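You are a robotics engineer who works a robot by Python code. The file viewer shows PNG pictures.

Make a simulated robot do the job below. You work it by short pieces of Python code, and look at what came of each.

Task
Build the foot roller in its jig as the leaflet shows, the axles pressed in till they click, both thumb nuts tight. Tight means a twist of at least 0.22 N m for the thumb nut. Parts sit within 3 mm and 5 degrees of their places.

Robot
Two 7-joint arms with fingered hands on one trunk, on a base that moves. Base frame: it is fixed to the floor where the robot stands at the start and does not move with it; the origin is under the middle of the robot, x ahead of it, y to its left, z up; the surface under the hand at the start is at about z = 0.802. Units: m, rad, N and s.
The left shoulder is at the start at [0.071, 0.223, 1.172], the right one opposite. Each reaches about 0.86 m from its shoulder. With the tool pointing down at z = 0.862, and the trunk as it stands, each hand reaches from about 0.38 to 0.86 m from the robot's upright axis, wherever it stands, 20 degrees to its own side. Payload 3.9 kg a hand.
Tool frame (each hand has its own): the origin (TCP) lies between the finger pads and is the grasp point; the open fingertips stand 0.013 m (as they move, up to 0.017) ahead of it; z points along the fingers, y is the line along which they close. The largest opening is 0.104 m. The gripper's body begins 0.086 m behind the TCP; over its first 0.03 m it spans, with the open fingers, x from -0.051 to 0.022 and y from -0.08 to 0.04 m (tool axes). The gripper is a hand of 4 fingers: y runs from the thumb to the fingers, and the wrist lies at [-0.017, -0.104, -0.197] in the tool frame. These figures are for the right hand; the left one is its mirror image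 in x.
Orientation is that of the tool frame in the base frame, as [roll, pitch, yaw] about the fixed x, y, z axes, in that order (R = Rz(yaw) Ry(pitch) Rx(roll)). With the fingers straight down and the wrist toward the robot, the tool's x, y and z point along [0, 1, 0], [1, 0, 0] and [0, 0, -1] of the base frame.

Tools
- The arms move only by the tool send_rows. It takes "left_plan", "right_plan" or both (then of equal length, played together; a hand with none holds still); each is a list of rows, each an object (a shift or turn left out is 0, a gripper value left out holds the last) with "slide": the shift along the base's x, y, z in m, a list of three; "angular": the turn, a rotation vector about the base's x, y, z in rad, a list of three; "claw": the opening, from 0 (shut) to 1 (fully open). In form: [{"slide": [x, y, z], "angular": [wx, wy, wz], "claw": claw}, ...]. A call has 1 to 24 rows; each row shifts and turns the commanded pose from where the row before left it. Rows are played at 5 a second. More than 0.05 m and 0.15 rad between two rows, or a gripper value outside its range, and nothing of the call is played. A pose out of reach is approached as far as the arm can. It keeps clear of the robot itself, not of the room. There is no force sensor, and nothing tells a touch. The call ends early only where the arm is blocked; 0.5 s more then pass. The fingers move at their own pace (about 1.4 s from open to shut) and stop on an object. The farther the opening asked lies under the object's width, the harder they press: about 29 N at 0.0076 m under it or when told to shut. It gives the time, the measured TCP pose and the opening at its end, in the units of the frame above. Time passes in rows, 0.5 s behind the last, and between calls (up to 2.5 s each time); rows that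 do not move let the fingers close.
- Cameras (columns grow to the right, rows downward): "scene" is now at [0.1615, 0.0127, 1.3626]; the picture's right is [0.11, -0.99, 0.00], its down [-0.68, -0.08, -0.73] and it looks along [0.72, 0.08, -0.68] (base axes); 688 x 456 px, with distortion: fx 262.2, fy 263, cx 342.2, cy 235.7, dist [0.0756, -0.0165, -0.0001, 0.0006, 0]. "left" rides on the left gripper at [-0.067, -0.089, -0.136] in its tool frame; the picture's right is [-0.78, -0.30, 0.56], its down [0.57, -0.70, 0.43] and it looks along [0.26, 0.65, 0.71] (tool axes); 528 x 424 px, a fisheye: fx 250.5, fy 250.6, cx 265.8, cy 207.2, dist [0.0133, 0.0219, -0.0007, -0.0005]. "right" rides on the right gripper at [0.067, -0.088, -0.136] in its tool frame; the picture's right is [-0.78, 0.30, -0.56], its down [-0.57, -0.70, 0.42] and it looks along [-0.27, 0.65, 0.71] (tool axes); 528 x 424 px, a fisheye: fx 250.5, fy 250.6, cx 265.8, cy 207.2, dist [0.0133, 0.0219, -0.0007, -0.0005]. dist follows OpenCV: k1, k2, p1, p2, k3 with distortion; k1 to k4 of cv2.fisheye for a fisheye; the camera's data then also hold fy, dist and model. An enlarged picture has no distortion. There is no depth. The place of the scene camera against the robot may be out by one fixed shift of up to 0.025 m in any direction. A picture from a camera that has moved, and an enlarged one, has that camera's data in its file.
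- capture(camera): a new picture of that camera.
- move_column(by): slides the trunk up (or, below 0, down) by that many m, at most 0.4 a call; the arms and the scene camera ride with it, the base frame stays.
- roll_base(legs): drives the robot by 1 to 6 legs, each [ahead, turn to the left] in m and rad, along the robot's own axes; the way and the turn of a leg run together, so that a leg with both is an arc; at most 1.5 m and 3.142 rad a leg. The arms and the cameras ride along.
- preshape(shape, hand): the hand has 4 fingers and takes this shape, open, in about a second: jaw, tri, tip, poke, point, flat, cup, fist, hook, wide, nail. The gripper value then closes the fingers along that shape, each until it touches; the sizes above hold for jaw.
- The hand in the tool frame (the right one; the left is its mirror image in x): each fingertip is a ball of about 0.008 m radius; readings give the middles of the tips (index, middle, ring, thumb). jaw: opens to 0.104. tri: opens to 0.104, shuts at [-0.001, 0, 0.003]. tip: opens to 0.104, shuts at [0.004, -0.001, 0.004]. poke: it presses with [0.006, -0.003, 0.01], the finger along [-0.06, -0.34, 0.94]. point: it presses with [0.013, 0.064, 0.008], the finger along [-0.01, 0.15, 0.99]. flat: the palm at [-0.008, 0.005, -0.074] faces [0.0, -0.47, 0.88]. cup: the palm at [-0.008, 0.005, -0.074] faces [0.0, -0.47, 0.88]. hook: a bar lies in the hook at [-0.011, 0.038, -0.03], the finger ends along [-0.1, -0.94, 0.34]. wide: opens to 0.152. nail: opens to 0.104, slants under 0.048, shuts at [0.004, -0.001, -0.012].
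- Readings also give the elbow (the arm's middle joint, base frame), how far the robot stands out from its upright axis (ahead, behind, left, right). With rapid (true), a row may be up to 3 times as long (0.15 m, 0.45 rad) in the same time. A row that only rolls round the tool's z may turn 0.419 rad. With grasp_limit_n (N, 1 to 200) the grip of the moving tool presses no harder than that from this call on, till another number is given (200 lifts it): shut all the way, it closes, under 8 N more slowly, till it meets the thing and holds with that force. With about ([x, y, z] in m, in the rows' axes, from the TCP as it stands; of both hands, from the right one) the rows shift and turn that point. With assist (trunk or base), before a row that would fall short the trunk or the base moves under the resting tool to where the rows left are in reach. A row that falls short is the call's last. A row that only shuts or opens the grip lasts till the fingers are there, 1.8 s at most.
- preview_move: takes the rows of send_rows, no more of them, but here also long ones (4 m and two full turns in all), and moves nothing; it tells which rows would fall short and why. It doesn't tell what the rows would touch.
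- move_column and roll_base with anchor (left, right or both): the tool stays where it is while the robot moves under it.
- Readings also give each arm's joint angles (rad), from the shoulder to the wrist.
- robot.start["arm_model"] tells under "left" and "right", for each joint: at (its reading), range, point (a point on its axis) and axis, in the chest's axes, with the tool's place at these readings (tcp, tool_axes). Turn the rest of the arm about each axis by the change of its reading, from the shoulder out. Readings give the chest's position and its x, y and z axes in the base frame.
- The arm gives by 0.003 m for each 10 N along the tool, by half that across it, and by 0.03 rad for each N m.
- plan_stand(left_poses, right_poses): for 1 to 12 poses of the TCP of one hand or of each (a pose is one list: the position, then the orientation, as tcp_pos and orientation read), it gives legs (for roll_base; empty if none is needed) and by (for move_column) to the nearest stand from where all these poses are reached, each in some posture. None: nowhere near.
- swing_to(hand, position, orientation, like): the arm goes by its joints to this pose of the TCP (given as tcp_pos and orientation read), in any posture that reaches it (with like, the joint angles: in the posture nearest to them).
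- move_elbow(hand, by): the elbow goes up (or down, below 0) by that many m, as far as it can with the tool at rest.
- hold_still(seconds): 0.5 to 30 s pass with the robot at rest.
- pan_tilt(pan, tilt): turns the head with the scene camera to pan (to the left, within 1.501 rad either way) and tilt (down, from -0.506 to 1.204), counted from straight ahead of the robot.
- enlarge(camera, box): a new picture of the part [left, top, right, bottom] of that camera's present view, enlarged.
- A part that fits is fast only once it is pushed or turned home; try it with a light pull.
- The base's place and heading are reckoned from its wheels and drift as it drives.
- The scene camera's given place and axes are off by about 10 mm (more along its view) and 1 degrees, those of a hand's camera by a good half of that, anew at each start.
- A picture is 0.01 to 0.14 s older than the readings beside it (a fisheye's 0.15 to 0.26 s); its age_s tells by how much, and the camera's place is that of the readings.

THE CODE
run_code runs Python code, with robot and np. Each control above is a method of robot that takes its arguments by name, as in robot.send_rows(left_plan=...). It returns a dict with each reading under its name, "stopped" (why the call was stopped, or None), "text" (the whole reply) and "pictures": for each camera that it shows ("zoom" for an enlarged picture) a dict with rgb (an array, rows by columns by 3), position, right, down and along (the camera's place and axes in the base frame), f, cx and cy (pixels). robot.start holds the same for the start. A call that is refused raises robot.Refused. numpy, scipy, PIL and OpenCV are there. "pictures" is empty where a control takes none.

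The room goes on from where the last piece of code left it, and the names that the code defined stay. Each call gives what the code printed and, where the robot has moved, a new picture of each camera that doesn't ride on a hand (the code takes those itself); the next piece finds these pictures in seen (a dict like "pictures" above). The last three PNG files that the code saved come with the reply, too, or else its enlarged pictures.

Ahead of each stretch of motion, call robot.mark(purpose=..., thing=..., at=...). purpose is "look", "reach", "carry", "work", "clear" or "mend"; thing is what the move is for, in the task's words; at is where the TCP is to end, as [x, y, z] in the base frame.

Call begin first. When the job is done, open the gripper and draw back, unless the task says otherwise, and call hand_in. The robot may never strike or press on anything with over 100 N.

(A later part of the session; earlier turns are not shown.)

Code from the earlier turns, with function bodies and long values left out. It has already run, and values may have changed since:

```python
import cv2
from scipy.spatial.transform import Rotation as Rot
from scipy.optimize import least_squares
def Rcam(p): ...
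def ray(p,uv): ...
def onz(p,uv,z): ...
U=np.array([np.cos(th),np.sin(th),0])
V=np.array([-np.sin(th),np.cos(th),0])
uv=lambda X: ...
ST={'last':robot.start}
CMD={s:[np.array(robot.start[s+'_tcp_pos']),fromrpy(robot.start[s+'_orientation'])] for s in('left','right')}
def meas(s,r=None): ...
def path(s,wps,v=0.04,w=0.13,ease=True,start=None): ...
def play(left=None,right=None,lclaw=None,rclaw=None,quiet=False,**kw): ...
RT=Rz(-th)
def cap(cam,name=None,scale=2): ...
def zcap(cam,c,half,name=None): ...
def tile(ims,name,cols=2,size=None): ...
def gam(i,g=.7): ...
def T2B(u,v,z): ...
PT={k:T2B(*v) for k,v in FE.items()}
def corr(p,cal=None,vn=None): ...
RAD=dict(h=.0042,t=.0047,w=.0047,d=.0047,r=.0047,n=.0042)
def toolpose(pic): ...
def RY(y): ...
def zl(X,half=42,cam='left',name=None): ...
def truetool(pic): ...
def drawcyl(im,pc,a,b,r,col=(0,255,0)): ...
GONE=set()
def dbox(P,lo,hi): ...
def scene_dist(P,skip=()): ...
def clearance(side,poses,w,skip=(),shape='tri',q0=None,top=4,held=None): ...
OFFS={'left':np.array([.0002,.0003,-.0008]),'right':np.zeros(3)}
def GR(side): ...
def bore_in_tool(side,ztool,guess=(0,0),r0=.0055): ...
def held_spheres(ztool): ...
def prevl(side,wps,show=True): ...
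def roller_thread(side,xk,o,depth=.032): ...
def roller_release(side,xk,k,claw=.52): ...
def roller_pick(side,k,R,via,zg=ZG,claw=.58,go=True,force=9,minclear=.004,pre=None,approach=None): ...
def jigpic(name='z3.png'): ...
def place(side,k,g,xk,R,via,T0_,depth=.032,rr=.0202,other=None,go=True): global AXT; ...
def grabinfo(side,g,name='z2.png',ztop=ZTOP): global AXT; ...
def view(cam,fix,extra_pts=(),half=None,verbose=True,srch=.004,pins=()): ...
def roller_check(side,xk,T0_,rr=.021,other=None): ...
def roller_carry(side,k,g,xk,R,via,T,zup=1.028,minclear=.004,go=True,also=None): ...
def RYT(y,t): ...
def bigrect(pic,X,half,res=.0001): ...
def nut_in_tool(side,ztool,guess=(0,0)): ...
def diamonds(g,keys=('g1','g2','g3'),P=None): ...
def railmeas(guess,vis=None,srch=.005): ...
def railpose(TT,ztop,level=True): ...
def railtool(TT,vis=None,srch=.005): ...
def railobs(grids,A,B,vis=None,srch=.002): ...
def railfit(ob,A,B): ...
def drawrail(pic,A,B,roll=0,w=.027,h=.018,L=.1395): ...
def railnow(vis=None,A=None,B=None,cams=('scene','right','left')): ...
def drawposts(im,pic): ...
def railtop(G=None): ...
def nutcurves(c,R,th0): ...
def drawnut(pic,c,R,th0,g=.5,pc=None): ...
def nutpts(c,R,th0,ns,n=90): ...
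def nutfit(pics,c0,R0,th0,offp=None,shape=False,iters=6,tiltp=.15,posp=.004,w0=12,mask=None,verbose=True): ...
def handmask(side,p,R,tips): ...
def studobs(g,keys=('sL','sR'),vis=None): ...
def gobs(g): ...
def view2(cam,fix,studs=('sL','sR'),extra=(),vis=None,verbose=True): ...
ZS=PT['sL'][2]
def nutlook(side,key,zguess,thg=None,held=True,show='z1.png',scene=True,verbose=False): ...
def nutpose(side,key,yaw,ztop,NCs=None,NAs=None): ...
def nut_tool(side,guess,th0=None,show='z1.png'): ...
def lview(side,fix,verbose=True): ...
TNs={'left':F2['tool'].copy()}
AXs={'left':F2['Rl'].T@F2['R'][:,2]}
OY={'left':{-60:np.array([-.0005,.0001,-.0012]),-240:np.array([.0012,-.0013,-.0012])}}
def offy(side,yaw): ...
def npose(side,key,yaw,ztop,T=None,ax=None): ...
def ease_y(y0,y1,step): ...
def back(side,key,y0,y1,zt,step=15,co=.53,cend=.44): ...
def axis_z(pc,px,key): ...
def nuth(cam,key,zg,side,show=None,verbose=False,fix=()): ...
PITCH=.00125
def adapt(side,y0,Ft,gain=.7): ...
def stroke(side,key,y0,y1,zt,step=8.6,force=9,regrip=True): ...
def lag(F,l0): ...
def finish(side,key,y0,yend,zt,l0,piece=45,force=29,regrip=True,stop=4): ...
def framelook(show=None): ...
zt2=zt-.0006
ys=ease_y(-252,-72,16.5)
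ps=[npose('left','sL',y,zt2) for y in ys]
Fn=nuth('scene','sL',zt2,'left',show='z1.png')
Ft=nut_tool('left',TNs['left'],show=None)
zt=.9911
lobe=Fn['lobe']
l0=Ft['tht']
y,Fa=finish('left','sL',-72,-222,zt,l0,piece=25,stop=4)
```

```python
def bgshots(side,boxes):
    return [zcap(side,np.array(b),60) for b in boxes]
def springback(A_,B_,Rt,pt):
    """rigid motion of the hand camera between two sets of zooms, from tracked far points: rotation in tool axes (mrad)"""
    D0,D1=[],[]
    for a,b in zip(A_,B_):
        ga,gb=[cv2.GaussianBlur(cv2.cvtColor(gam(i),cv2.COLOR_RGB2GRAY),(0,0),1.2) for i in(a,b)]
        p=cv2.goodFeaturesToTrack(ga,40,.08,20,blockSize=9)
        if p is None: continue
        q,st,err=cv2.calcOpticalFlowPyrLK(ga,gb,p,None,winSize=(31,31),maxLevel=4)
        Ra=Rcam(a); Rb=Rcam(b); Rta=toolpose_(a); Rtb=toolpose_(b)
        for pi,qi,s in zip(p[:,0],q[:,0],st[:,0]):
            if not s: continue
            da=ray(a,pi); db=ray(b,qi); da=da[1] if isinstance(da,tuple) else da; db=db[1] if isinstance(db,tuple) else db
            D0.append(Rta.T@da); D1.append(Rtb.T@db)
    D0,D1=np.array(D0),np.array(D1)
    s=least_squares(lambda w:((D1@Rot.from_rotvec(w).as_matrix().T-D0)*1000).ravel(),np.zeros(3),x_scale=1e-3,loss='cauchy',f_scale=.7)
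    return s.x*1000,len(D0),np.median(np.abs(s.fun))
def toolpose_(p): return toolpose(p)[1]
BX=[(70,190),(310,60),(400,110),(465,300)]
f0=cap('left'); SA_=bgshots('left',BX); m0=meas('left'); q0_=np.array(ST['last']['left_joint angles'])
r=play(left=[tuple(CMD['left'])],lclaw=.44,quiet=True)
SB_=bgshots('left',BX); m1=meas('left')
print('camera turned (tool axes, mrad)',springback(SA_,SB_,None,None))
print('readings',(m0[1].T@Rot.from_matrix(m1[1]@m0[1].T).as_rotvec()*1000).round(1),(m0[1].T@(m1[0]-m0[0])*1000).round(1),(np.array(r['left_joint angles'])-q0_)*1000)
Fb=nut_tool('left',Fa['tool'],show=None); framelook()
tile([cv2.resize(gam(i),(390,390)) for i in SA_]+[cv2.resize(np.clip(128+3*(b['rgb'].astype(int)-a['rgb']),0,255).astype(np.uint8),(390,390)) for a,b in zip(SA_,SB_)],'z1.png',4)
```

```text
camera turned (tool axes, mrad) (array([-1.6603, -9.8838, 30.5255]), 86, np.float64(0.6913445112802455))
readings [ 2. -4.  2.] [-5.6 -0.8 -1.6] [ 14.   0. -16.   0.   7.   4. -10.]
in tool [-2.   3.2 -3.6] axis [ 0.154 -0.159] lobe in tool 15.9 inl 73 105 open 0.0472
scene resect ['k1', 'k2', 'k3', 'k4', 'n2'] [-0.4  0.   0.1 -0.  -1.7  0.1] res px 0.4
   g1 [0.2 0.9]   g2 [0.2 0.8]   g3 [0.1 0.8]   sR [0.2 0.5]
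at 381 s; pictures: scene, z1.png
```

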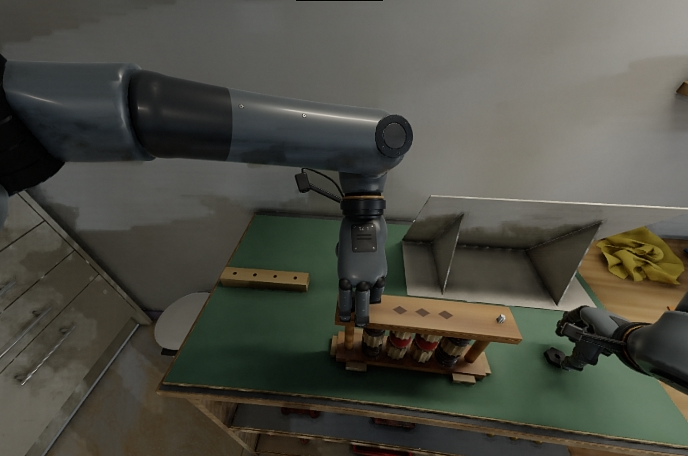

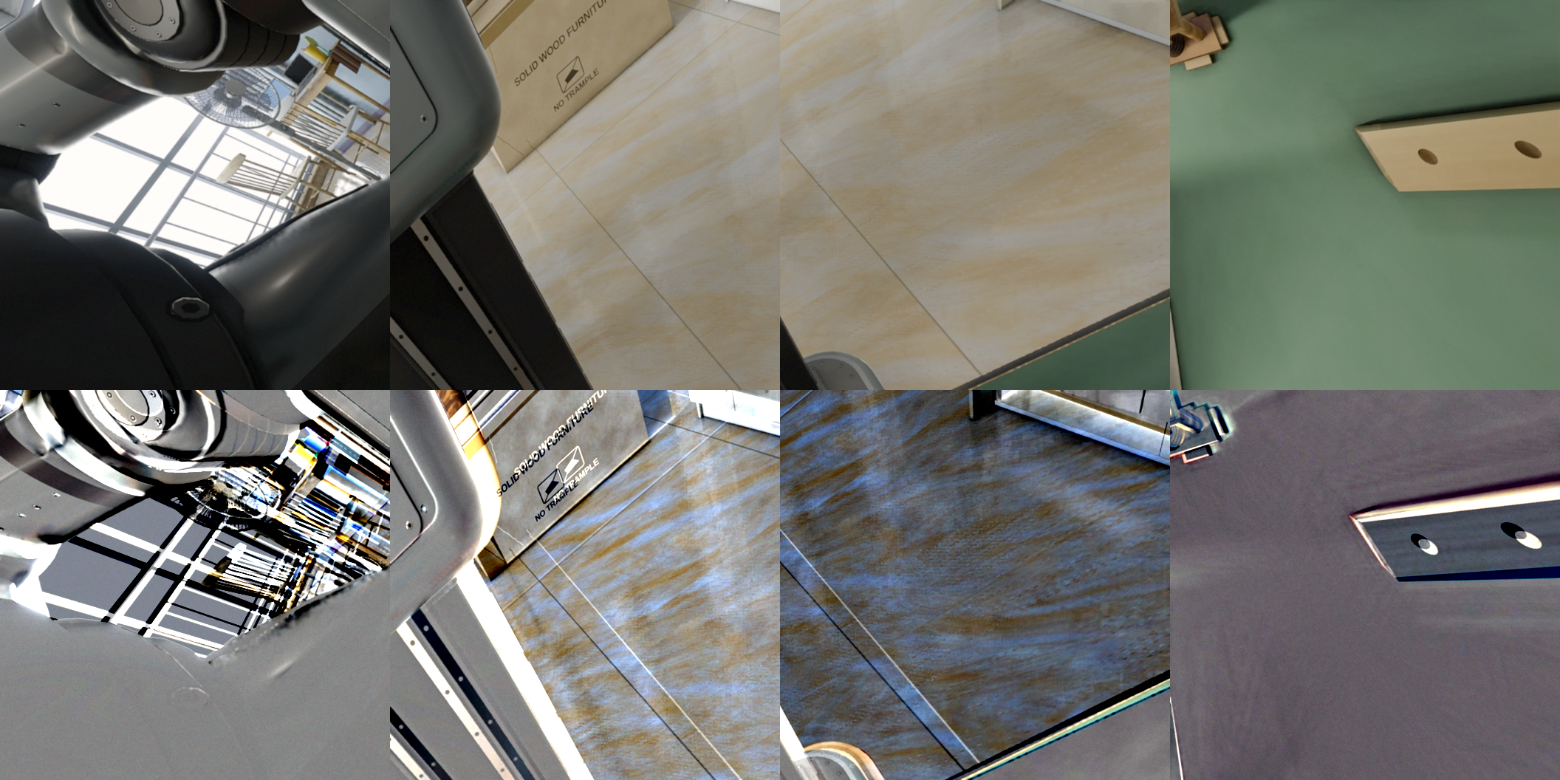

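```python
z=zl(PT['n2']+[0,0,-.005],46,'right'); pc=corr(z,vn={}); p,R=toolpose(z)
mk=handmask('right',p,R,ST['last']['right_fingertips'])
Fs=[nutfit([pc],PT['n2'],RY(0),t,mask=mk,verbose=False,iters=5,w0=22,tiltp=.01) for t in np.deg2rad([0,15,30,45])]; F=max(Fs,key=lambda f:f['inl'])
F=nutfit([pc],F['c'],F['R'],F['th'],mask=mk,w0=6,iters=3,tiltp=.01)
e=R.T@F['R']@np.array([np.cos(F['th']),np.sin(F['th']),0]); print('lobe in tool',np.rad2deg(np.arctan2(e[1],e[0]))%60)
Tn=R.T@(F['c']-p); print('nut in tool',(Tn*1000).round(1),'expected from cmd',(CMD['right'][1].T@(PT['n2']-CMD['right'][0]-OFFS['right'])*1000).round(1))
g,ob=view('right',['n2']); pt,Rt=truetool(g[0]); print((Rt.T@(PT['n2']-pt)*1000).round(1))
tile(F['ims'],'z1.png',1)
for yaw in(10,0,-10,-20):
    print(yaw,end=' '); prevl('right',[(T2B(.49,.09,1.02),RY(-20)),(np.r_[PT['sR'][:2],1.03],RY(yaw)),(np.r_[PT['sR'][:2],.99],RY(yaw))])
for yaw in(-180,-200,-220,-240):
    print(yaw,end=' '); prevl('right',[(T2B(.49,.09,1.02),RY(-20)),(np.r_[PT['sR'][:2],.995],RY(-10)),(np.r_[PT['sR'][:2],.995],RY(-100)),(np.r_[PT['sR'][:2],.995],RY(yaw))])
```

```text
nutfit inl 136 / 137 shift [-0.   0.   0.1] tilt deg [0.  0.1] th 28.6 off [ 0. -0.]
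lobe in tool 2.7290314354496767
nut in tool [-0.1 -0.4 33.6] expected from cmd [-0.   0.5 33.4]
right resect ['n2'] [-0.3 -1.7  0.3  1.1 -0.3  0.1] res px 0.03
[-0.6  0.4 34.9]
10 every row is in reach
0 every row is in reach
-10 every row is in reach
-20 every row is in reach
-180 every row is in reach
-200 every row is in reach
-220 every row is in reach
-240 every row is in reach
at 381 s; pictures: scene, z1.png
```

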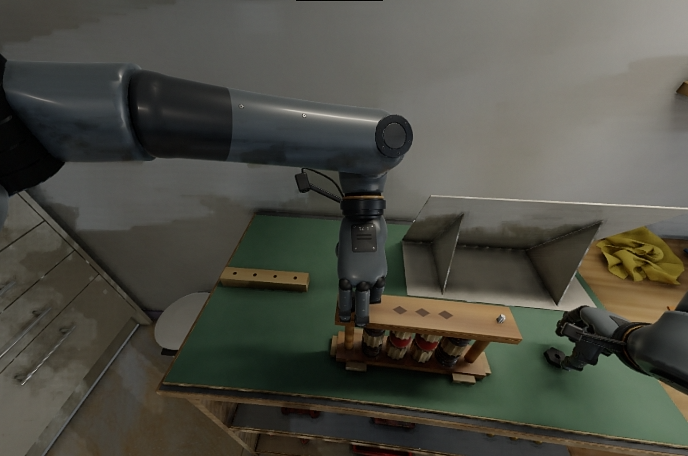

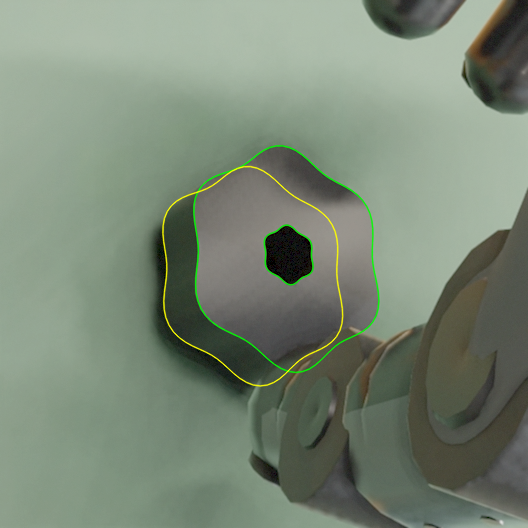

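```python
pcl,Rcl=CMD['left']; pcr,Rcr=CMD['right']
gN=pcr+Rcr@np.array([-.0003,-.0008,.0353])
wl=[(pcl+[0,0,.035],Rcl),(T2B(.465,.54,1.045),RY(-162)),(T2B(.47,.68,1.05),RY(-140))]
pl_=path('left',wl,v=.035); pr=path('right',[(gN+[0,0,.006],Rcr),(gN,Rcr)],v=.011); print(len(pl_),len(pr))
clearance('right',pr,0.047,skip=('n2',),top=3)
if 'every row' in prevl('left',wl):
    robot.mark(purpose='reach',thing='second thumb nut (right hand); left hand draws back',at=gN.tolist())
    n=len(pl_); r=play(left=pl_,right=pr,lclaw=.55,rclaw=[.46]*(len(pr)+1)+[0.]*(n-len(pr)-1),grasp_limit_n=9)
    r=play(right=[tuple(CMD['right'])],rclaw=0.,quiet=True)
print(r['right_fingertips'])
Fr=nut_tool('right',np.array([0,.001,-.0013]))
Fn=nuth('scene','sL',.991,'left',show='z2.png',fix=('k3','k4'))
```

```text
8 5
  clear: mat 5mm (tip,row 4), top 13mm (cam,row 4), sR 32mm (cam,row 4)
every row is in reach
left p [0.6923 0.4595 1.0547] d [1.8 5.1 4.7] dR [3. 1. 6.] open 0.0557 q [1.742, 1.541, -1.541, 1.97, 2.56, -1.597, -1.688]
right p [ 0.4813 -0.1117  0.8275] d [-0.7  2.4  0.6] dR [ 1.  2. -0.] open 0.0314 q [0.473, 1.798, -0.927, 2.142, -2.372, 0.834, -1.676]
t 383.5 stopped None chest [0.2154, 0.4057, 1.1725]
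[[0.009, 0.0236, 0.004], [-0.0111, 0.0229, 0.0038], [-0.0303, -0.0076, -0.057], [0.0003, -0.0226, 0.0024]]
in tool [ 0.2  1.9 -1.4] axis [-0.003 -0.011] lobe in tool 2.9 inl 116 121 open 0.0283
scene ['k3', 'g1', 'g2', 'g3', 'sR'] z 0.9909 miss 0.2 lobe 12.2 inl 158/160
at 384 s; pictures: scene, z1.png, z2.png
```

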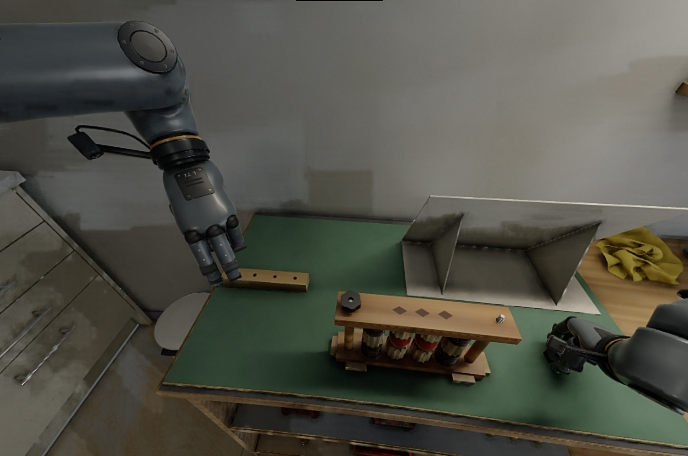

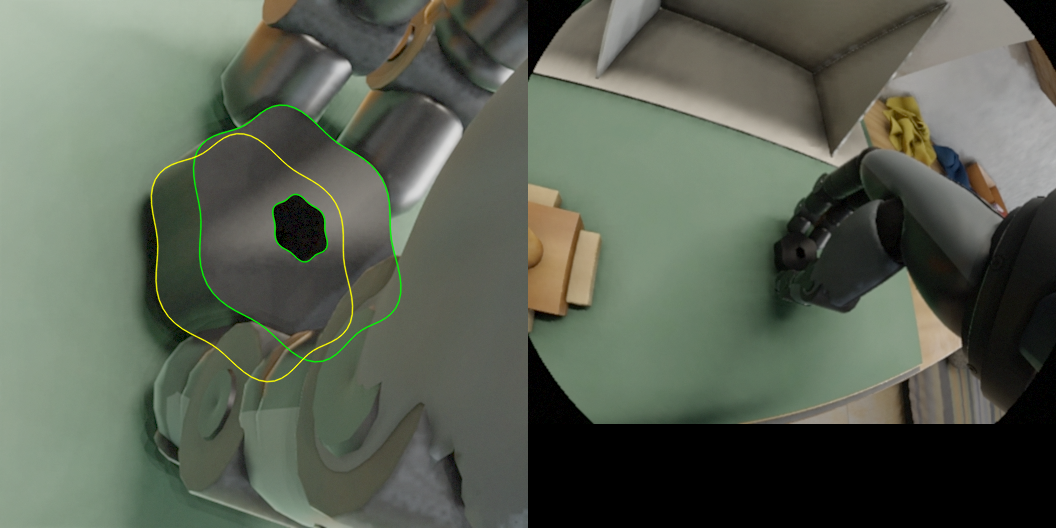

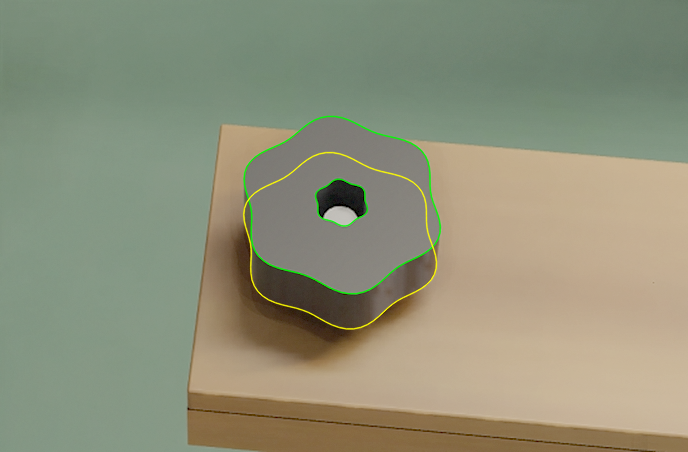

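```python
GONE.add('n2')
g,ob=view('scene',['k1','k2','k3','k4'],[PT[k] for k in('sR','g1','g2','g3')])
sh={}
for p_,k,px,_ in gobs(g)+studobs(g,['sR']): sh[k]=onz(corr(p_),px,PT[k][2])-PT[k]; print(k,(RT@sh[k]*1000).round(1))
TNs['right']=Fr['tool'].copy(); AXs['right']=np.array([0,0,1.])
d_=RT.T@np.array([.0002,.0006,0])
for k in('sL','sR','g1','g2','g3'): PT[k]=PT[k]+d_
OY['right']={0:np.array([-.0008,.001,-.0002]),-180:np.array([0,0,-.0002])}
hR,RR0=npose('right','sR',0,ZS+.018+.020)
pcr,Rcr=CMD['right']; ur,vr,zr_=uv(pcr)
wr=[(pcr+[0,0,.02],Rcr),(T2B(ur,vr+.005,.92),RY(-22)),(T2B(.482,.125,1.01),RY(-13)),(hR-V*.035+U*.004+[0,0,.008],RY(-3)),(hR,RR0)]
pr=path('right',wr,v=.035); print(len(pr))
clearance('right',pr[1:],0.028,skip=('n2',),top=4,held=(np.array([[0,0,.004]]),np.array([.018])))
sw=[npose('right','sR',y,.992) for y in np.arange(0,-201,-10)]
clearance('right',sw,0.055,skip=('n2','sR'),top=5)
if 'every row' in prevl('right',wr):
    robot.mark(purpose='carry',thing='second thumb nut',at=npose('right','sR',0,.996)[0].tolist())
    r=play(right=pr+[pr[-1]])
b=cap('right'); tile([gam(b)],'z2.png',1)
```

```text
scene resect ['k1', 'k2', 'k3'] [-0.7 -0.   0.2  0.  -1.4 -0.1] res px 0.15
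g1 [0.2 0.9 0. ]
g2 [0.1 0.9 0. ]
g3 [0.  0.8 0. ]
sR [0.2 0.6 0. ]
11
  clear: sR 14mm (held,row 9), top 26mm (held,row 9), mat 42mm (held,row 0), x4 48mm (held,row 9)
  clear: top 5mm (tip,row 20), x4 14mm (tip,row 9), x3 39mm (tip,row 9), stand 56mm (cam,row 14), x2 79mm (thumb,row 9)
every row is in reach
right p [0.5195 0.0538 1.0227] d [0.1 3.5 0.7] dR [-1. -3.  1.] open 0.0283 q [0.78, 1.93, -0.581, 2.433, -1.728, 1.038, -2.138]
t 387.1 stopped None chest [0.2154, 0.4059, 1.1726]
at 387 s; pictures: scene, z2.png
```

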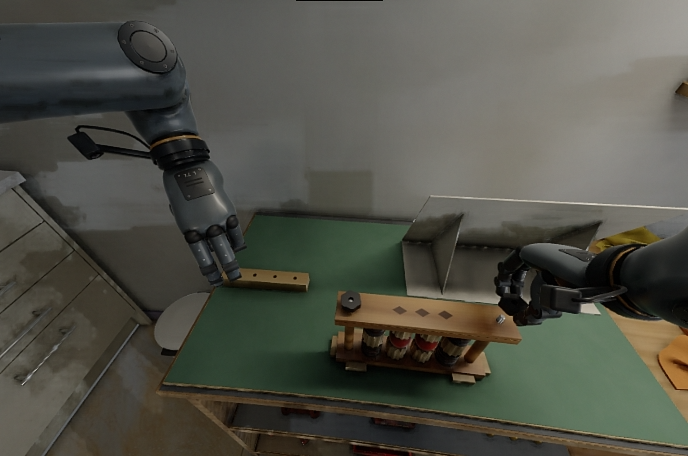

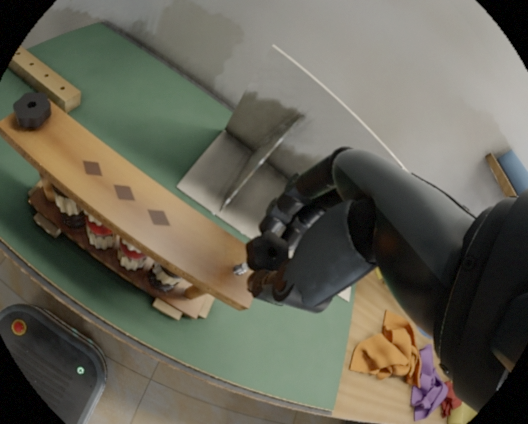

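```python
PT['n1']=np.r_[PT['sL'][:2],.9909]; RAD['n']=.0043
vis=[]
gs,_=view2('scene',['k1','k2','k3','k4','n1'],studs=['sR'],vis=vis); gr,_=view2('right',['k1','k2','k3','n1'],studs=['sR'],vis=vis)
pt,Rt=truetool(gr[0]); print('true-cmd',(RT@(pt-CMD['right'][0])*1000).round(1),(RT@Rot.from_matrix(Rt@CMD['right'][1].T).as_rotvec()*1000).round(1))
Xn=pt+Rt@TNs['right']; zR=zl(Xn+[0,0,-.014],46,'right'); zs=zl(Xn+[0,0,-.015],28,'scene')
mk=handmask('right',pt,Rt,ST['last']['right_fingertips'])
F=nutfit([zR,zs],Xn,Rt,np.deg2rad(2.9),offp=[.01,1],mask=mk)
F=nutfit([zR,zs],F['c'],F['R'],F['th'],offp=[.01,1],mask=mk,w0=6)
print('tool',(Rt.T@(F['c']-pt)*1000).round(1),'axis in table',(RT@F['R'][:,2]).round(3))
bot=F['c']+F['R'][:,2]*.018; print('hub bottom - stud',((uv(bot)-uv(PT['sR']))*1000).round(1))
for im,z in zip(F['ims'],(zR,zs)): drawcyl(im,corr(z),PT['sR']-[0,0,.0002],PT['sR'],.003,(255,0,0))
tile(F['ims'],'z1.png',2); tile(vis,'z2.png',4)
Ft=nut_tool('right',TNs['right'],show=None)
```

```text
scene resect ['k1', 'k2', 'k3', 'g1', 'g2', 'g3', 'sR'] [ 0.2  0.1  0.3  0.1 -2.6  0.2] res px 0.43
right resect ['n1', 'g1', 'g3'] [ 0.5 -0.5  1.3 -0.1  1.7 -1. ] res px 0.72
true-cmd [0.2 0.1 0.1] [ 0.2 -4.1  2.4]
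nutfit inl 230 / 243 shift [ 0.1 -0.1 -0.2] tilt deg [ 0.2 -0.4] th 2.9 off [ 0.  -0.   0.2  4.2]
nutfit inl 230 / 243 shift [ 0. -0. -0.] tilt deg [-0.  0.] th 2.9 off [ 0.  -0.   0.1  4.2]
tool [ 0.1  2.  -1.2] axis in table [ 0.    -0.007 -1.   ]
hub bottom - stud [ 1.1 -1.2 20.1]
in tool [ 0.1  2.1 -1. ] axis [-0.011 -0.002] lobe in tool 2.9 inl 112 121 open 0.0283
at 387 s; pictures: z1.png, z2.png
```

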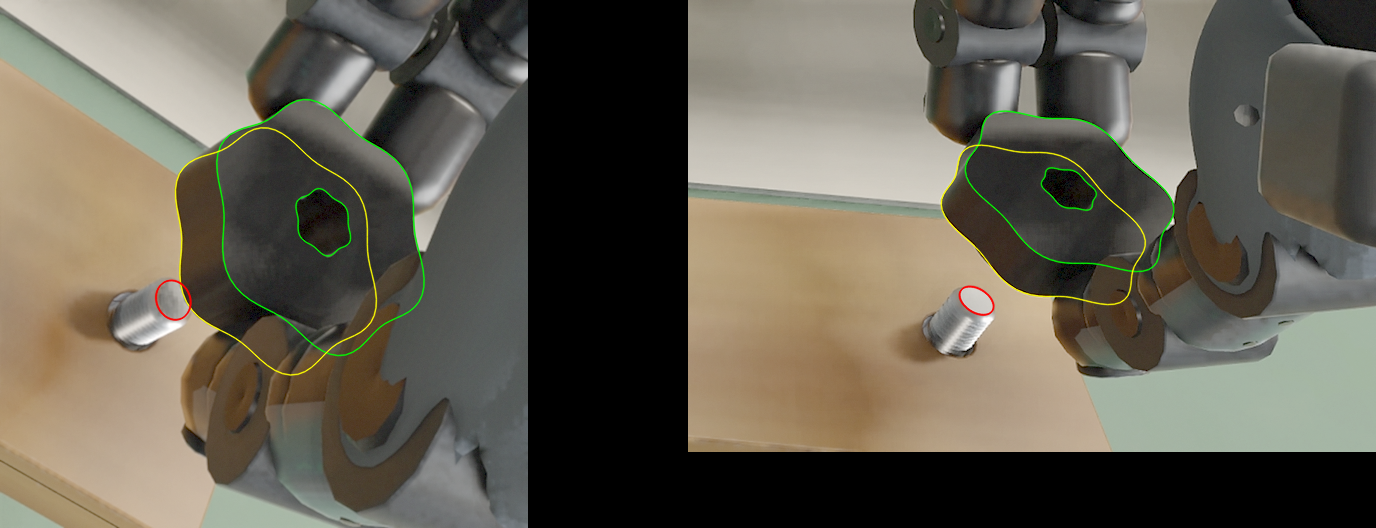

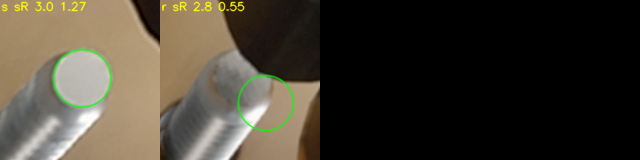

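```python
OY['right']={0:np.array([0,0.,0.]),-180:np.array([0,0,0.])}; TNs['right']=np.array([.0001,.002,-.0012])
ps=[npose('right','sR',0,ZS+.018+d) for d in(.014,.007,.002,-.001,-.0035)]
r=play(right=ps); Fa=nut_tool('right',TNs['right'],show=None)
g,_=view2('right',['n1'],studs=[]); pt,Rt=truetool(g[0]); X=pt+Rt@Fa['tool']; print('nut',((uv(X)-uv(PT['sR']))*1000).round(1),X[2])
if X[2]<1.0012 and np.abs(Fa['ax'][:2]).max()<.06:
    ps=[npose('right','sR',0,z) for z in(.998,.9964,.995)]
    r=play(right=ps); Fa=nut_tool('right',TNs['right'])
    g,_=view2('right',['n1'],studs=[]); pt,Rt=truetool(g[0]); X=pt+Rt@Fa['tool']; print('nut',((uv(X)-uv(PT['sR']))*1000).round(1),X[2])
    GONE.add('sL'); Fn=nuth('scene','sR',.996,'right',show='z2.png',fix=('k1','k2','k3','n1'))
```

```text
right p [0.5187 0.0539 0.9973] d [-0.2  2.2 -1.2] dR [-1. -1.  1.] open 0.0279 q [0.74, 1.885, -0.609, 2.449, -1.829, 1.031, -2.086]
t 388.4 stopped None chest [0.2157, 0.4056, 1.1726]
in tool [ 0.5  1.9 -1.5] axis [-0.02  -0.006] lobe in tool 3.5 inl 102 117 open 0.0279
right resect ['n1', 'g1', 'g3'] [ 1.1  0.4 -0.1 -0.4  1.3 -1.9] res px 0.85
nut [-0.6  0.4 14.7] 0.9999266558467044
right p [0.5186 0.0537 0.9946] d [-0.3  2.   0.8] dR [-1. -5. -1.] open 0.0282 q [0.735, 1.876, -0.613, 2.45, -1.847, 1.031, -2.075]
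t 389.5 stopped None chest [0.2153, 0.4058, 1.1726]
in tool [ 0.3  1.8 -2.1] axis [-0.007 -0.001] lobe in tool 4.8 inl 101 116 open 0.0282
right resect ['n1', 'g1', 'g3'] [-0.1  0.3  0.5 -0.1  0.8 -3.1] res px 0.55
nut [-0.3  0.  11.6] 0.9968350548722202
scene ['k1', 'k2', 'k3', 'g1', 'g2', 'g3'] z 0.9964 miss 0.2 lobe 25.3 inl 114/123
at 389 s; pictures: scene, z1.png, z2.png
```

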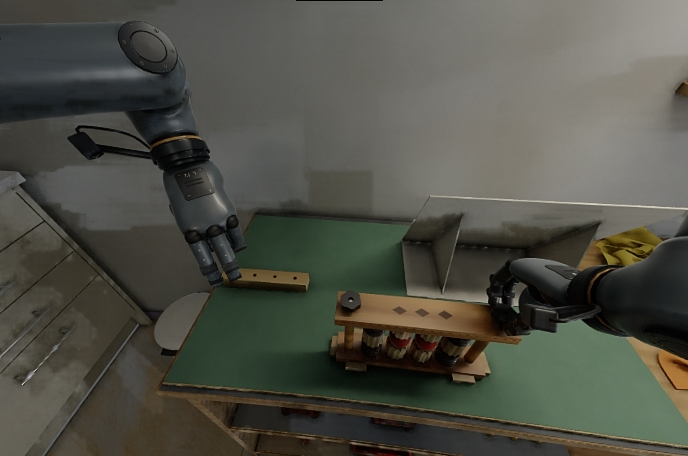

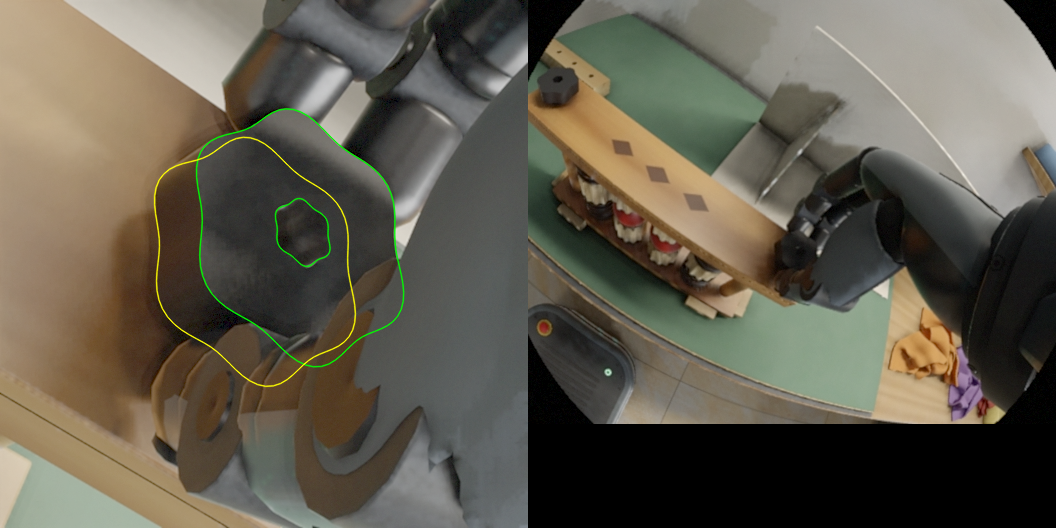

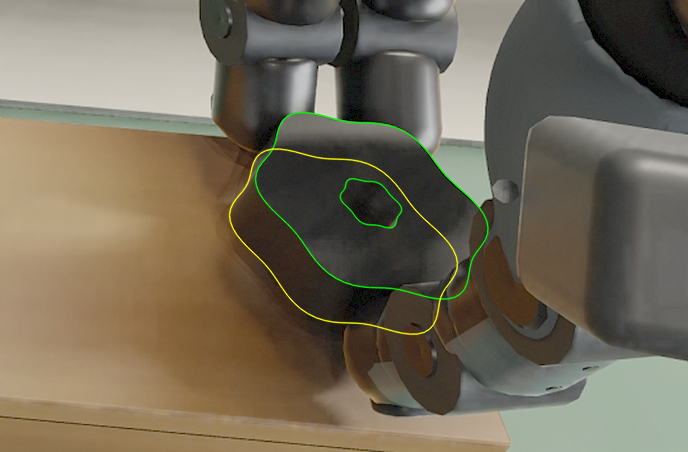

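```python
zt=.9963; lobe=Fn['lobe']; HR=[(0,.9964)]; tot=0
ps=[npose('right','sR',y,zt-.0013+y/360*PITCH,T=np.array([.0003,.0018,-.0012])) for y in ease_y(0,-180,7.9)]
robot.mark(purpose='work',thing='second thumb nut',at=ps[-1][0].tolist())
if 'every row' in prevl('right',ps):
    r=play(right=ps); print(r['right_elbow'])
Fa=nut_tool('right',TNs['right'])
g,_=view2('right',['n1'],studs=[]); pt,Rt=truetool(g[0]); X=pt+Rt@Fa['tool']; print('nut',((uv(X)-uv(PT['sR']))*1000).round(1),X[2],'true-cmd',(RT@(pt-CMD['right'][0])*1000).round(1))
g,ob=view('scene',['k1','k2','k3','k4'],[PT[k] for k in('g1','g2','g3')])
for p_,k,px,_ in gobs(g): print(k,(RT@(onz(corr(p_),px,PT[k][2])-PT[k])*1000).round(1))
```

```text
every row is in reach
right p [0.5219 0.0545 0.9945] d [-0.7  3.9  1.3] dR [-1.  2.  1.] open 0.028 q [1.695, 1.255, -1.81, 1.703, -0.89, 1.749, 0.639]
t 394.8 stopped None chest [0.2149, 0.4051, 1.1715]
[0.3168, -0.0924, 1.2741]
in tool [ 0.4  1.5 -2.3] axis [-0.003  0.002] lobe in tool 1.5 inl 109 120 open 0.028
right resect ['g1', 'g2'] [-1.3  0.5  0.1 -0.2 -1.  -0.1] res px 0.33
nut [-0.6  0.6  9.6] 0.9947686029275459 true-cmd [-0.9  0.7 -0.7]
scene resect ['k1', 'k2', 'k3'] [-0.6  0.   0.1  0.  -1.4 -0.1] res px 0.14
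g1 [0.1 0.2 0. ]
g2 [-0.   0.2  0. ]
g3 [-0.1  0.1  0. ]
at 395 s; pictures: scene, z1.png
```

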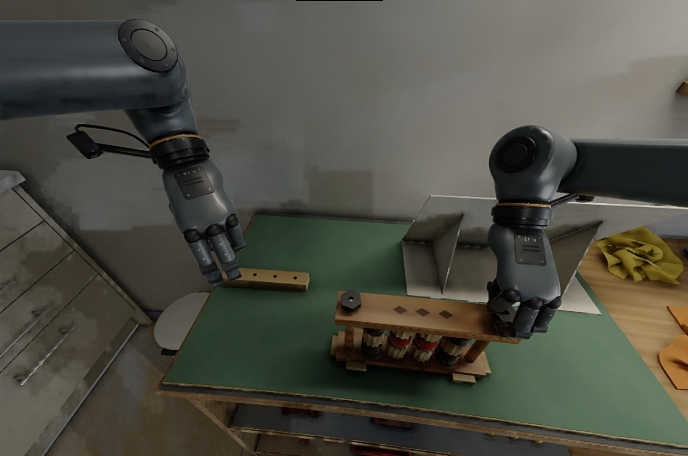

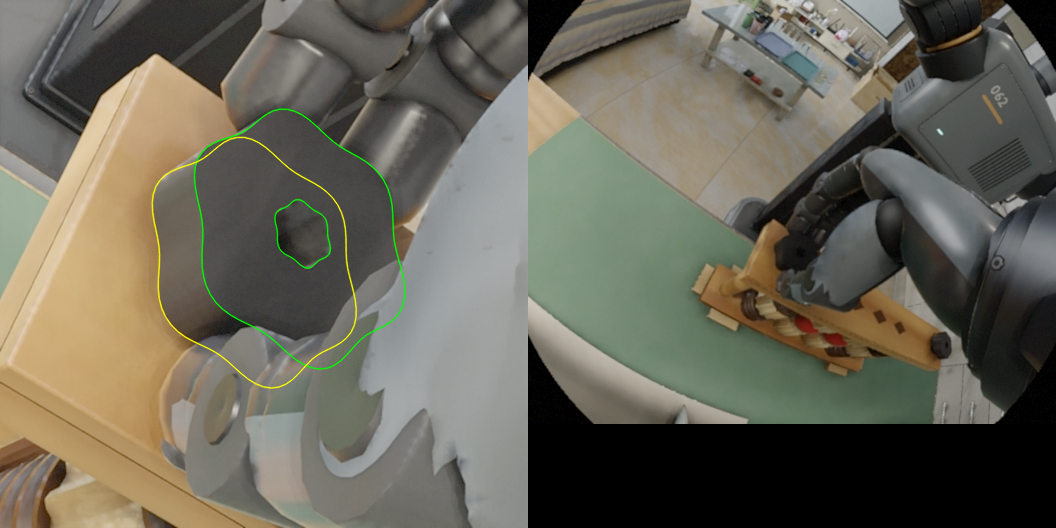

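```python
TNs['right']=np.array([.0003,.0017,-.0012])
def after_back(ztg):
    global tot,zt,lobe,Ft
    r=back('right','sR',-180,0,ztg,step=16.5)
    if r['stopped']: return False
    Fn=nuth('scene','sR',ztg,'right',show='z1.png',fix=('k1','k2','k3')); Ft=nut_tool('right',TNs['right'],show=None); adapt('right',0,Ft,.6)
    slip=(Fn['lobe']-lobe+30)%60-30; tot+=180-slip; dz=Fn['z']-zt; zt=float(Fn['z']); lobe=Fn['lobe']; HR.append((round(tot),round(zt,4))); print('--- slip',round(slip,1),'dz',round(dz*1000,2))
    return abs(slip)<25 and dz<-.00015
ok=after_back(zt-.0006)
for i in range(2):
    if not ok: break
    r=stroke('right','sR',0,-180,zt,force=12)
    if r['stopped']: break
    Fa=nut_tool('right',TNs['right'],show=None)
    ok=after_back(zt-.0006)
print(HR)
```

```text
right p [0.5185 0.0527 0.9962] d [-0.6  1.3  1.7] dR [-7. -0.  3.] open 0.047 q [1.937, 1.888, -1.885, 2.477, -1.925, 1.005, -2.053]
t 399.1 stopped None chest [0.2158, 0.4056, 1.1729]
[0.1355, -0.0941, 1.2843]
scene ['k1', 'k2', 'k3', 'g1', 'g2', 'g3'] z 0.9958 miss 0.3 lobe 27.4 inl 123/131
in tool [ 0.3  2.9 -0.4] axis [-0.001 -0.001] lobe in tool 1.9 inl 117 127 open 0.047
adapt [ 1.2 -0.  -0.8] {0: array([-0.7,  0. ,  0.5]), -180: array([0. , 0. , 0.5])}
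--- slip 2.0 dz -0.46
in tool [ 0.9  1.8 -0.7] axis [0.    0.006] lobe in tool 2.0 inl 107 114 open 0.029
right p [0.519  0.0541 0.9948] d [-0.8  3.   1.2] dR [-3. -0.  1.] open 0.0451 q [1.895, 1.883, -1.847, 2.473, -1.925, 1.004, -2.049]
t 409.6 stopped None chest [0.2169, 0.4041, 1.1736]
[0.1347, -0.0938, 1.2862]
scene ['k1', 'k2', 'k3', 'g1', 'g2', 'g3'] z 0.9952 miss 0.2 lobe 28.0 inl 123/132
in tool [-0.5  1.7 -0.8] axis [-0.002 -0.002] lobe in tool 2.0 inl 114 127 open 0.0451
adapt [ 0.  -0.8 -0.4] {0: array([-0.7,  0.5,  0.7]), -180: array([0. , 0. , 0.7])}
--- slip 0.7 dz -0.66
in tool [ 1.5  1.6 -1.1] axis [-0.016 -0.007] lobe in tool 1.7 inl 104 113 open 0.0264
right p [0.5192 0.0541 0.9939] d [-0.4  3.5  1.2] dR [-10.  -3.   1.] open 0.0457 q [1.948, 1.89, -1.892, 2.475, -1.922, 1.005, -2.056]
t 419.9 stopped None chest [0.216, 0.4047, 1.1705]
[0.1339, -0.0954, 1.2805]
scene ['k1', 'k2', 'k3', 'g1', 'g2', 'g3'] z 0.9945 miss 0.2 lobe 28.1 inl 127/133
in tool [ 0.   2.5 -0.2] axis [-0.003 -0.001] lobe in tool 0.9 inl 121 129 open 0.0457
adapt [ 0.8 -0.3 -1. ] {0: array([-1.2,  0.7,  1.3]), -180: array([0. , 0. , 1.3])}
--- slip 0.1 dz -0.63
[(0, 0.9964), (178, 0.9958), (357, 0.9952), (537, 0.9945)]
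at 420 s; pictures: scene, z1.png
```

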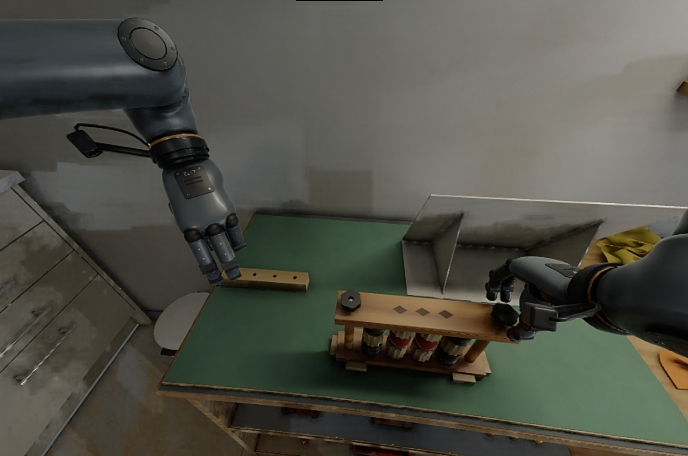

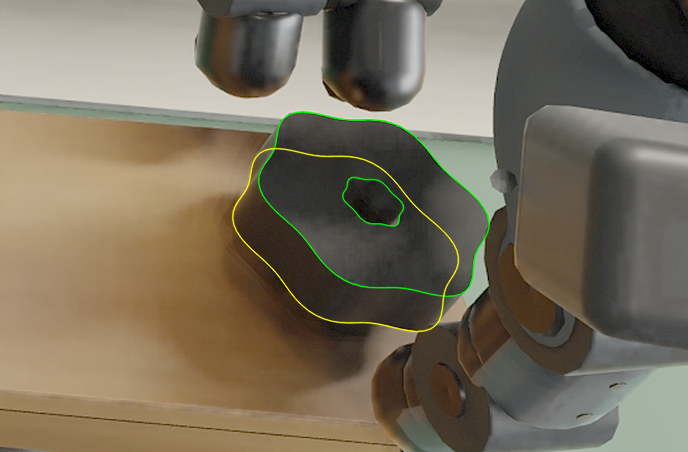

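```python
OY['right'][-180]=np.array([-.0008,.0010,OY['right'][-180][2]]); TNs['right']=np.array([.0005,.0017,-.0012])
for i in range(5):
    r=stroke('right','sR',0,-180,zt,force=12)
    if r['stopped']: break
    Fa=nut_tool('right',TNs['right'],show=None)
    e=RT@RY(-180)@(Fa['tool']-TNs['right']); OY['right'][-180]=OY['right'][-180]-np.r_[e[:2]*.4,0]
    ok=after_back(zt-.0006)
    if not ok or zt<.9915: break
print(HR)
```

```text
in tool [ 0.4  1.  -1. ] axis [-0.011 -0.004] lobe in tool 56.4 inl 104 111 open 0.0248
right p [0.52   0.0531 0.994 ] d [0.1 3.  2.6] dR [-4. -1.  3.] open 0.0458 q [1.916, 1.892, -1.866, 2.47, -1.918, 1.0, -2.061]
t 430.1 stopped None chest [0.2157, 0.4044, 1.1706]
[0.1345, -0.0943, 1.2828]
scene ['k1', 'k2', 'k3', 'g1', 'g2', 'g3'] z 0.9940 miss 0.0 lobe 33.1 inl 129/132
in tool [ 0.5  2.9 -0.2] axis [-0.    -0.001] lobe in tool 56.1 inl 116 127 open 0.0458
adapt [ 1.2  0.  -1. ] {0: array([-1.9,  0.7,  1.9]), -180: array([-1.1,  1. ,  1.9])}
--- slip 5.0 dz -0.5
in tool [-0.1  1.  -1.2] axis [0.005 0.003] lobe in tool 51.7 inl 99 112 open 0.0258
right p [0.5202 0.0527 0.9935] d [-0.4  2.8  3.1] dR [-3. -4.  0.] open 0.0467 q [1.929, 1.888, -1.88, 2.468, -1.92, 1.002, -2.056]
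t 440.6 stopped None chest [0.2161, 0.4055, 1.1703]
[0.1342, -0.0988, 1.2786]
scene ['k1', 'k2', 'k3', 'g1', 'g2', 'g3'] z 0.9934 miss 0.0 lobe 38.4 inl 127/133
in tool [ 1.   2.1 -0.2] axis [0.006 0.002] lobe in tool 50.8 inl 124 129 open 0.0467
adapt [ 0.4  0.5 -1. ] {0: array([-2.2,  0.3,  2.5]), -180: array([-1.4,  0.7,  2.5])}
--- slip 5.2 dz -0.62
in tool [ 0.2  1.5 -1.6] axis [0.002 0.002] lobe in tool 46.1 inl 98 108 open 0.0262
right p [0.5204 0.0538 0.9931] d [-0.6  3.8  4. ] dR [-6. -2.  3.] open 0.0468 q [1.864, 1.887, -1.819, 2.473, -1.93, 0.998, -2.051]
t 450.5 stopped None chest [0.2149, 0.4047, 1.172]
[0.1369, -0.095, 1.2828]
scene ['k1', 'k2', 'k3', 'g1', 'g2', 'g3'] z 0.9928 miss 0.0 lobe 43.5 inl 132/138
in tool [ 0.7  2.1 -0.4] axis [-0.002 -0.003] lobe in tool 45.7 inl 128 132 open 0.0468
adapt [ 0.4  0.2 -0.8] {0: array([-2.4,  0.2,  3. ]), -180: array([-1.4,  0.6,  3. ])}
--- slip 5.1 dz -0.61
in tool [-0.   1.4 -1.1] axis [-0.006  0.005] lobe in tool 43.8 inl 103 110 open 0.0246
right p [0.5208 0.0526 0.9927] d [-0.5  2.5  4.7] dR [-0. -4.  0.] open 0.046 q [1.967, 1.885, -1.93, 2.464, -1.932, 0.991, -2.053]
t 461.1 stopped None chest [0.216, 0.4034, 1.1713]
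[0.1352, -0.0972, 1.2832]
scene ['k1', 'k2', 'k3', 'g1', 'g2', 'g3'] z 0.9922 miss 0.0 lobe 45.4 inl 133/138
in tool [0.5 0.9 0.4] axis [ 0.001 -0.003] lobe in tool 43.9 inl 123 126 open 0.046
adapt [-0.8  0.  -1.6] {0: array([-1.9,  0.2,  3.9]), -180: array([-1.6,  0.4,  3.9])}
--- slip 1.9 dz -0.65
in tool [-0.3  0.8 -1.4] axis [-0.003  0.006] lobe in tool 43.6 inl 100 109 open 0.0238
right p [0.5216 0.0534 0.9912] d [0.8 3.1 4.8] dR [-0. -6. -1.] open 0.0459 q [1.95, 1.892, -1.909, 2.471, -1.932, 0.993, -2.051]
t 471.5 stopped None chest [0.2162, 0.4041, 1.1714]
[0.1343, -0.0965, 1.2837]
scene ['k1', 'k2', 'k3', 'g1', 'g2', 'g3'] z 0.9915 miss 0.1 lobe 45.7 inl 130/134
in tool [ 1.   1.5 -0.1] axis [-0.    -0.007] lobe in tool 43.5 inl 126 130 open 0.0459
adapt [-0.2  0.5 -1.1] {0: array([-1.8, -0.1,  4.6]), -180: array([-1.9,  0.1,  4.6])}
--- slip 0.3 dz -0.62
[(0, 0.9964), (178, 0.9958), (357, 0.9952), (537, 0.9945), (712, 0.994), (887, 0.9934), (1062, 0.9928), (1240, 0.9922), (1420, 0.9915)]
at 471 s; pictures: scene, z1.png
```

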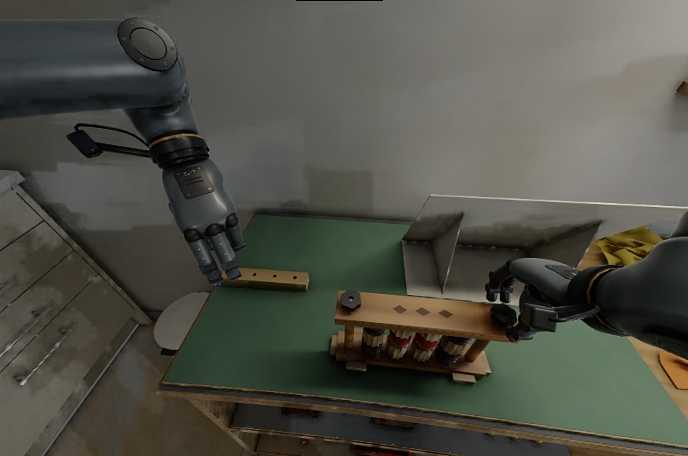

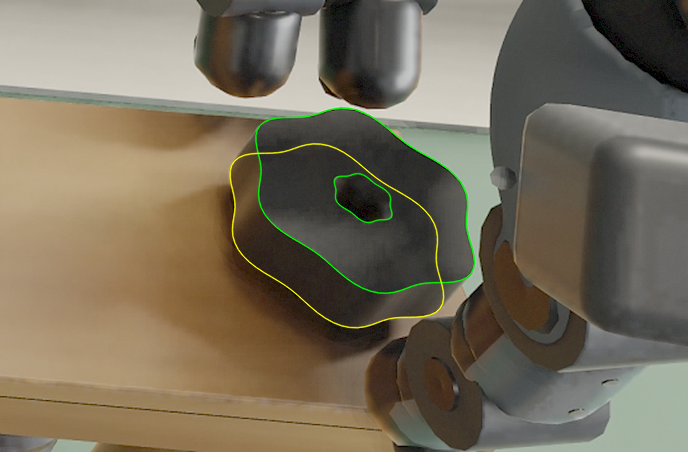

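```python
TNs['right']=np.array([0.,.002,-.0012])
l0=Ft['tht']; y,Fa=finish('right','sR',0,-40,zt,l0,piece=40,stop=5)
if abs(lag(Fa,l0))<=5:
    y,Fa=finish('right','sR',y,-180,zt-.00015,l0,piece=20,regrip=False,stop=5)
g,ob=view('scene',['k1','k2','k3','k4'],[PT[k] for k in('g1','g2','g3')])
for p_,k,px,_ in gobs(g): print(k,(RT@(onz(corr(p_),px,PT[k][2])-PT[k])*1000).round(1))
```

```text
in tool [-0.6  1.4 -2.1] axis [-0.009  0.002] lobe in tool 42.3 inl 109 112 open 0.0234
yaw -40 lag 1.2 tips [[8.7, 21.3], [-11.1, 19.9], [-0.7, -21.2]] d [-1.2  1.2  3.8] dR [ 3. -3.  1.] None
in tool [-0.8  1.9 -1.7] axis [-0.006  0.   ] lobe in tool 41.4 inl 104 109 open 0.0228
yaw -60 lag 2.0 tips [[8.7, 21.3], [-11.1, 19.9], [-0.3, -19.8]] d [-2.3  1.2  5. ] dR [-2. -1.  3.] None
in tool [-0.8  1.7 -1.8] axis [-0.005 -0.001] lobe in tool 39.4 inl 107 115 open 0.0225
yaw -80 lag 4.0 tips [[8.7, 21.3], [-11.1, 19.9], [-1.9, -21.1]] d [-1.6  2.5  3.9] dR [-5. -3.  0.] None
in tool [-1.7  1.6 -1.6] axis [-0.007  0.002] lobe in tool 33.7 inl 110 114 open 0.0221
yaw -100 lag 9.8 tips [[8.7, 20.9], [-11.1, 19.9], [-3.4, -21.1]] d [-2.1  2.3  3.9] dR [-3. -4. 10.] None
scene resect ['k1', 'k2', 'k3'] [-0.6  0.   0.2 -0.  -1.4 -0.2] res px 0.17
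g1 [0.4 0.2 0. ]
g2 [0.1 0.2 0. ]
at 478 s; pictures: scene, z1.png
```

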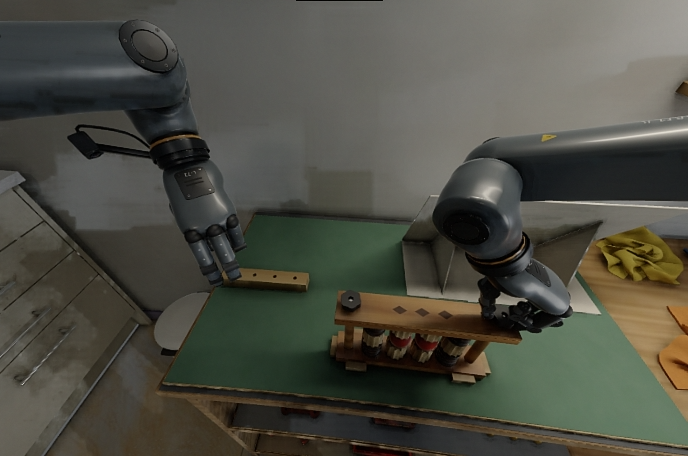

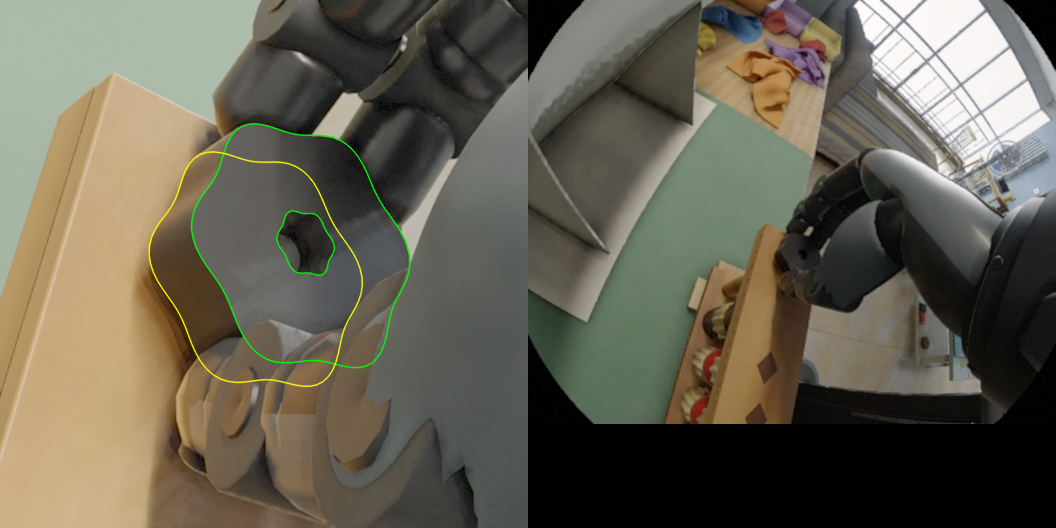

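```python
y,Fa=finish('right','sR',-100,-108,zt-.0003,l0,piece=8,regrip=False,stop=99)
BX=[(400,70),(450,130),(250,70),(380,350),(100,200)]
SA_=bgshots('right',BX); m0=meas('right')
r=play(right=[tuple(CMD['right'])],rclaw=.46,quiet=True)
SB_=bgshots('right',BX); m1=meas('right')
w,n,res=springback(SA_[:4],SB_[:4],None,None); print('camera turned (tool axes, mrad)',w.round(1),n,round(res,2))
print('twist estimate N m',round((w[2]+w[1]*.104/.197)/30,2))
print('readings',(m0[1].T@Rot.from_matrix(m1[1]@m0[1].T).as_rotvec()*1000).round(1),(m0[1].T@(m1[0]-m0[0])*1000).round(1))
Fb=nut_tool('right',Fa['tool']+[.002,0,0])
```

```text
in tool [-1.   1.6 -1.7] axis [-0.009  0.001] lobe in tool 32.1 inl 108 114 open 0.0218
yaw -108 lag 11.4 tips [[9.1, 21.4], [-11.1, 19.9], [-3.4, -20.9]] d [-1.3  2.   5.3] dR [-6. -4. 15.] None
camera turned (tool axes, mrad) [ 0.3  0.4 27.3] 155 0.31
twist estimate N m 0.92
readings [ 0.9 -2.  12. ] [-0.2 -0.4 -0.6]
in tool [-1.8  2.9 -0.7] axis [-0.005 -0.002] lobe in tool 30.1 inl 117 122 open 0.0487
at 481 s; pictures: scene, z1.png
```

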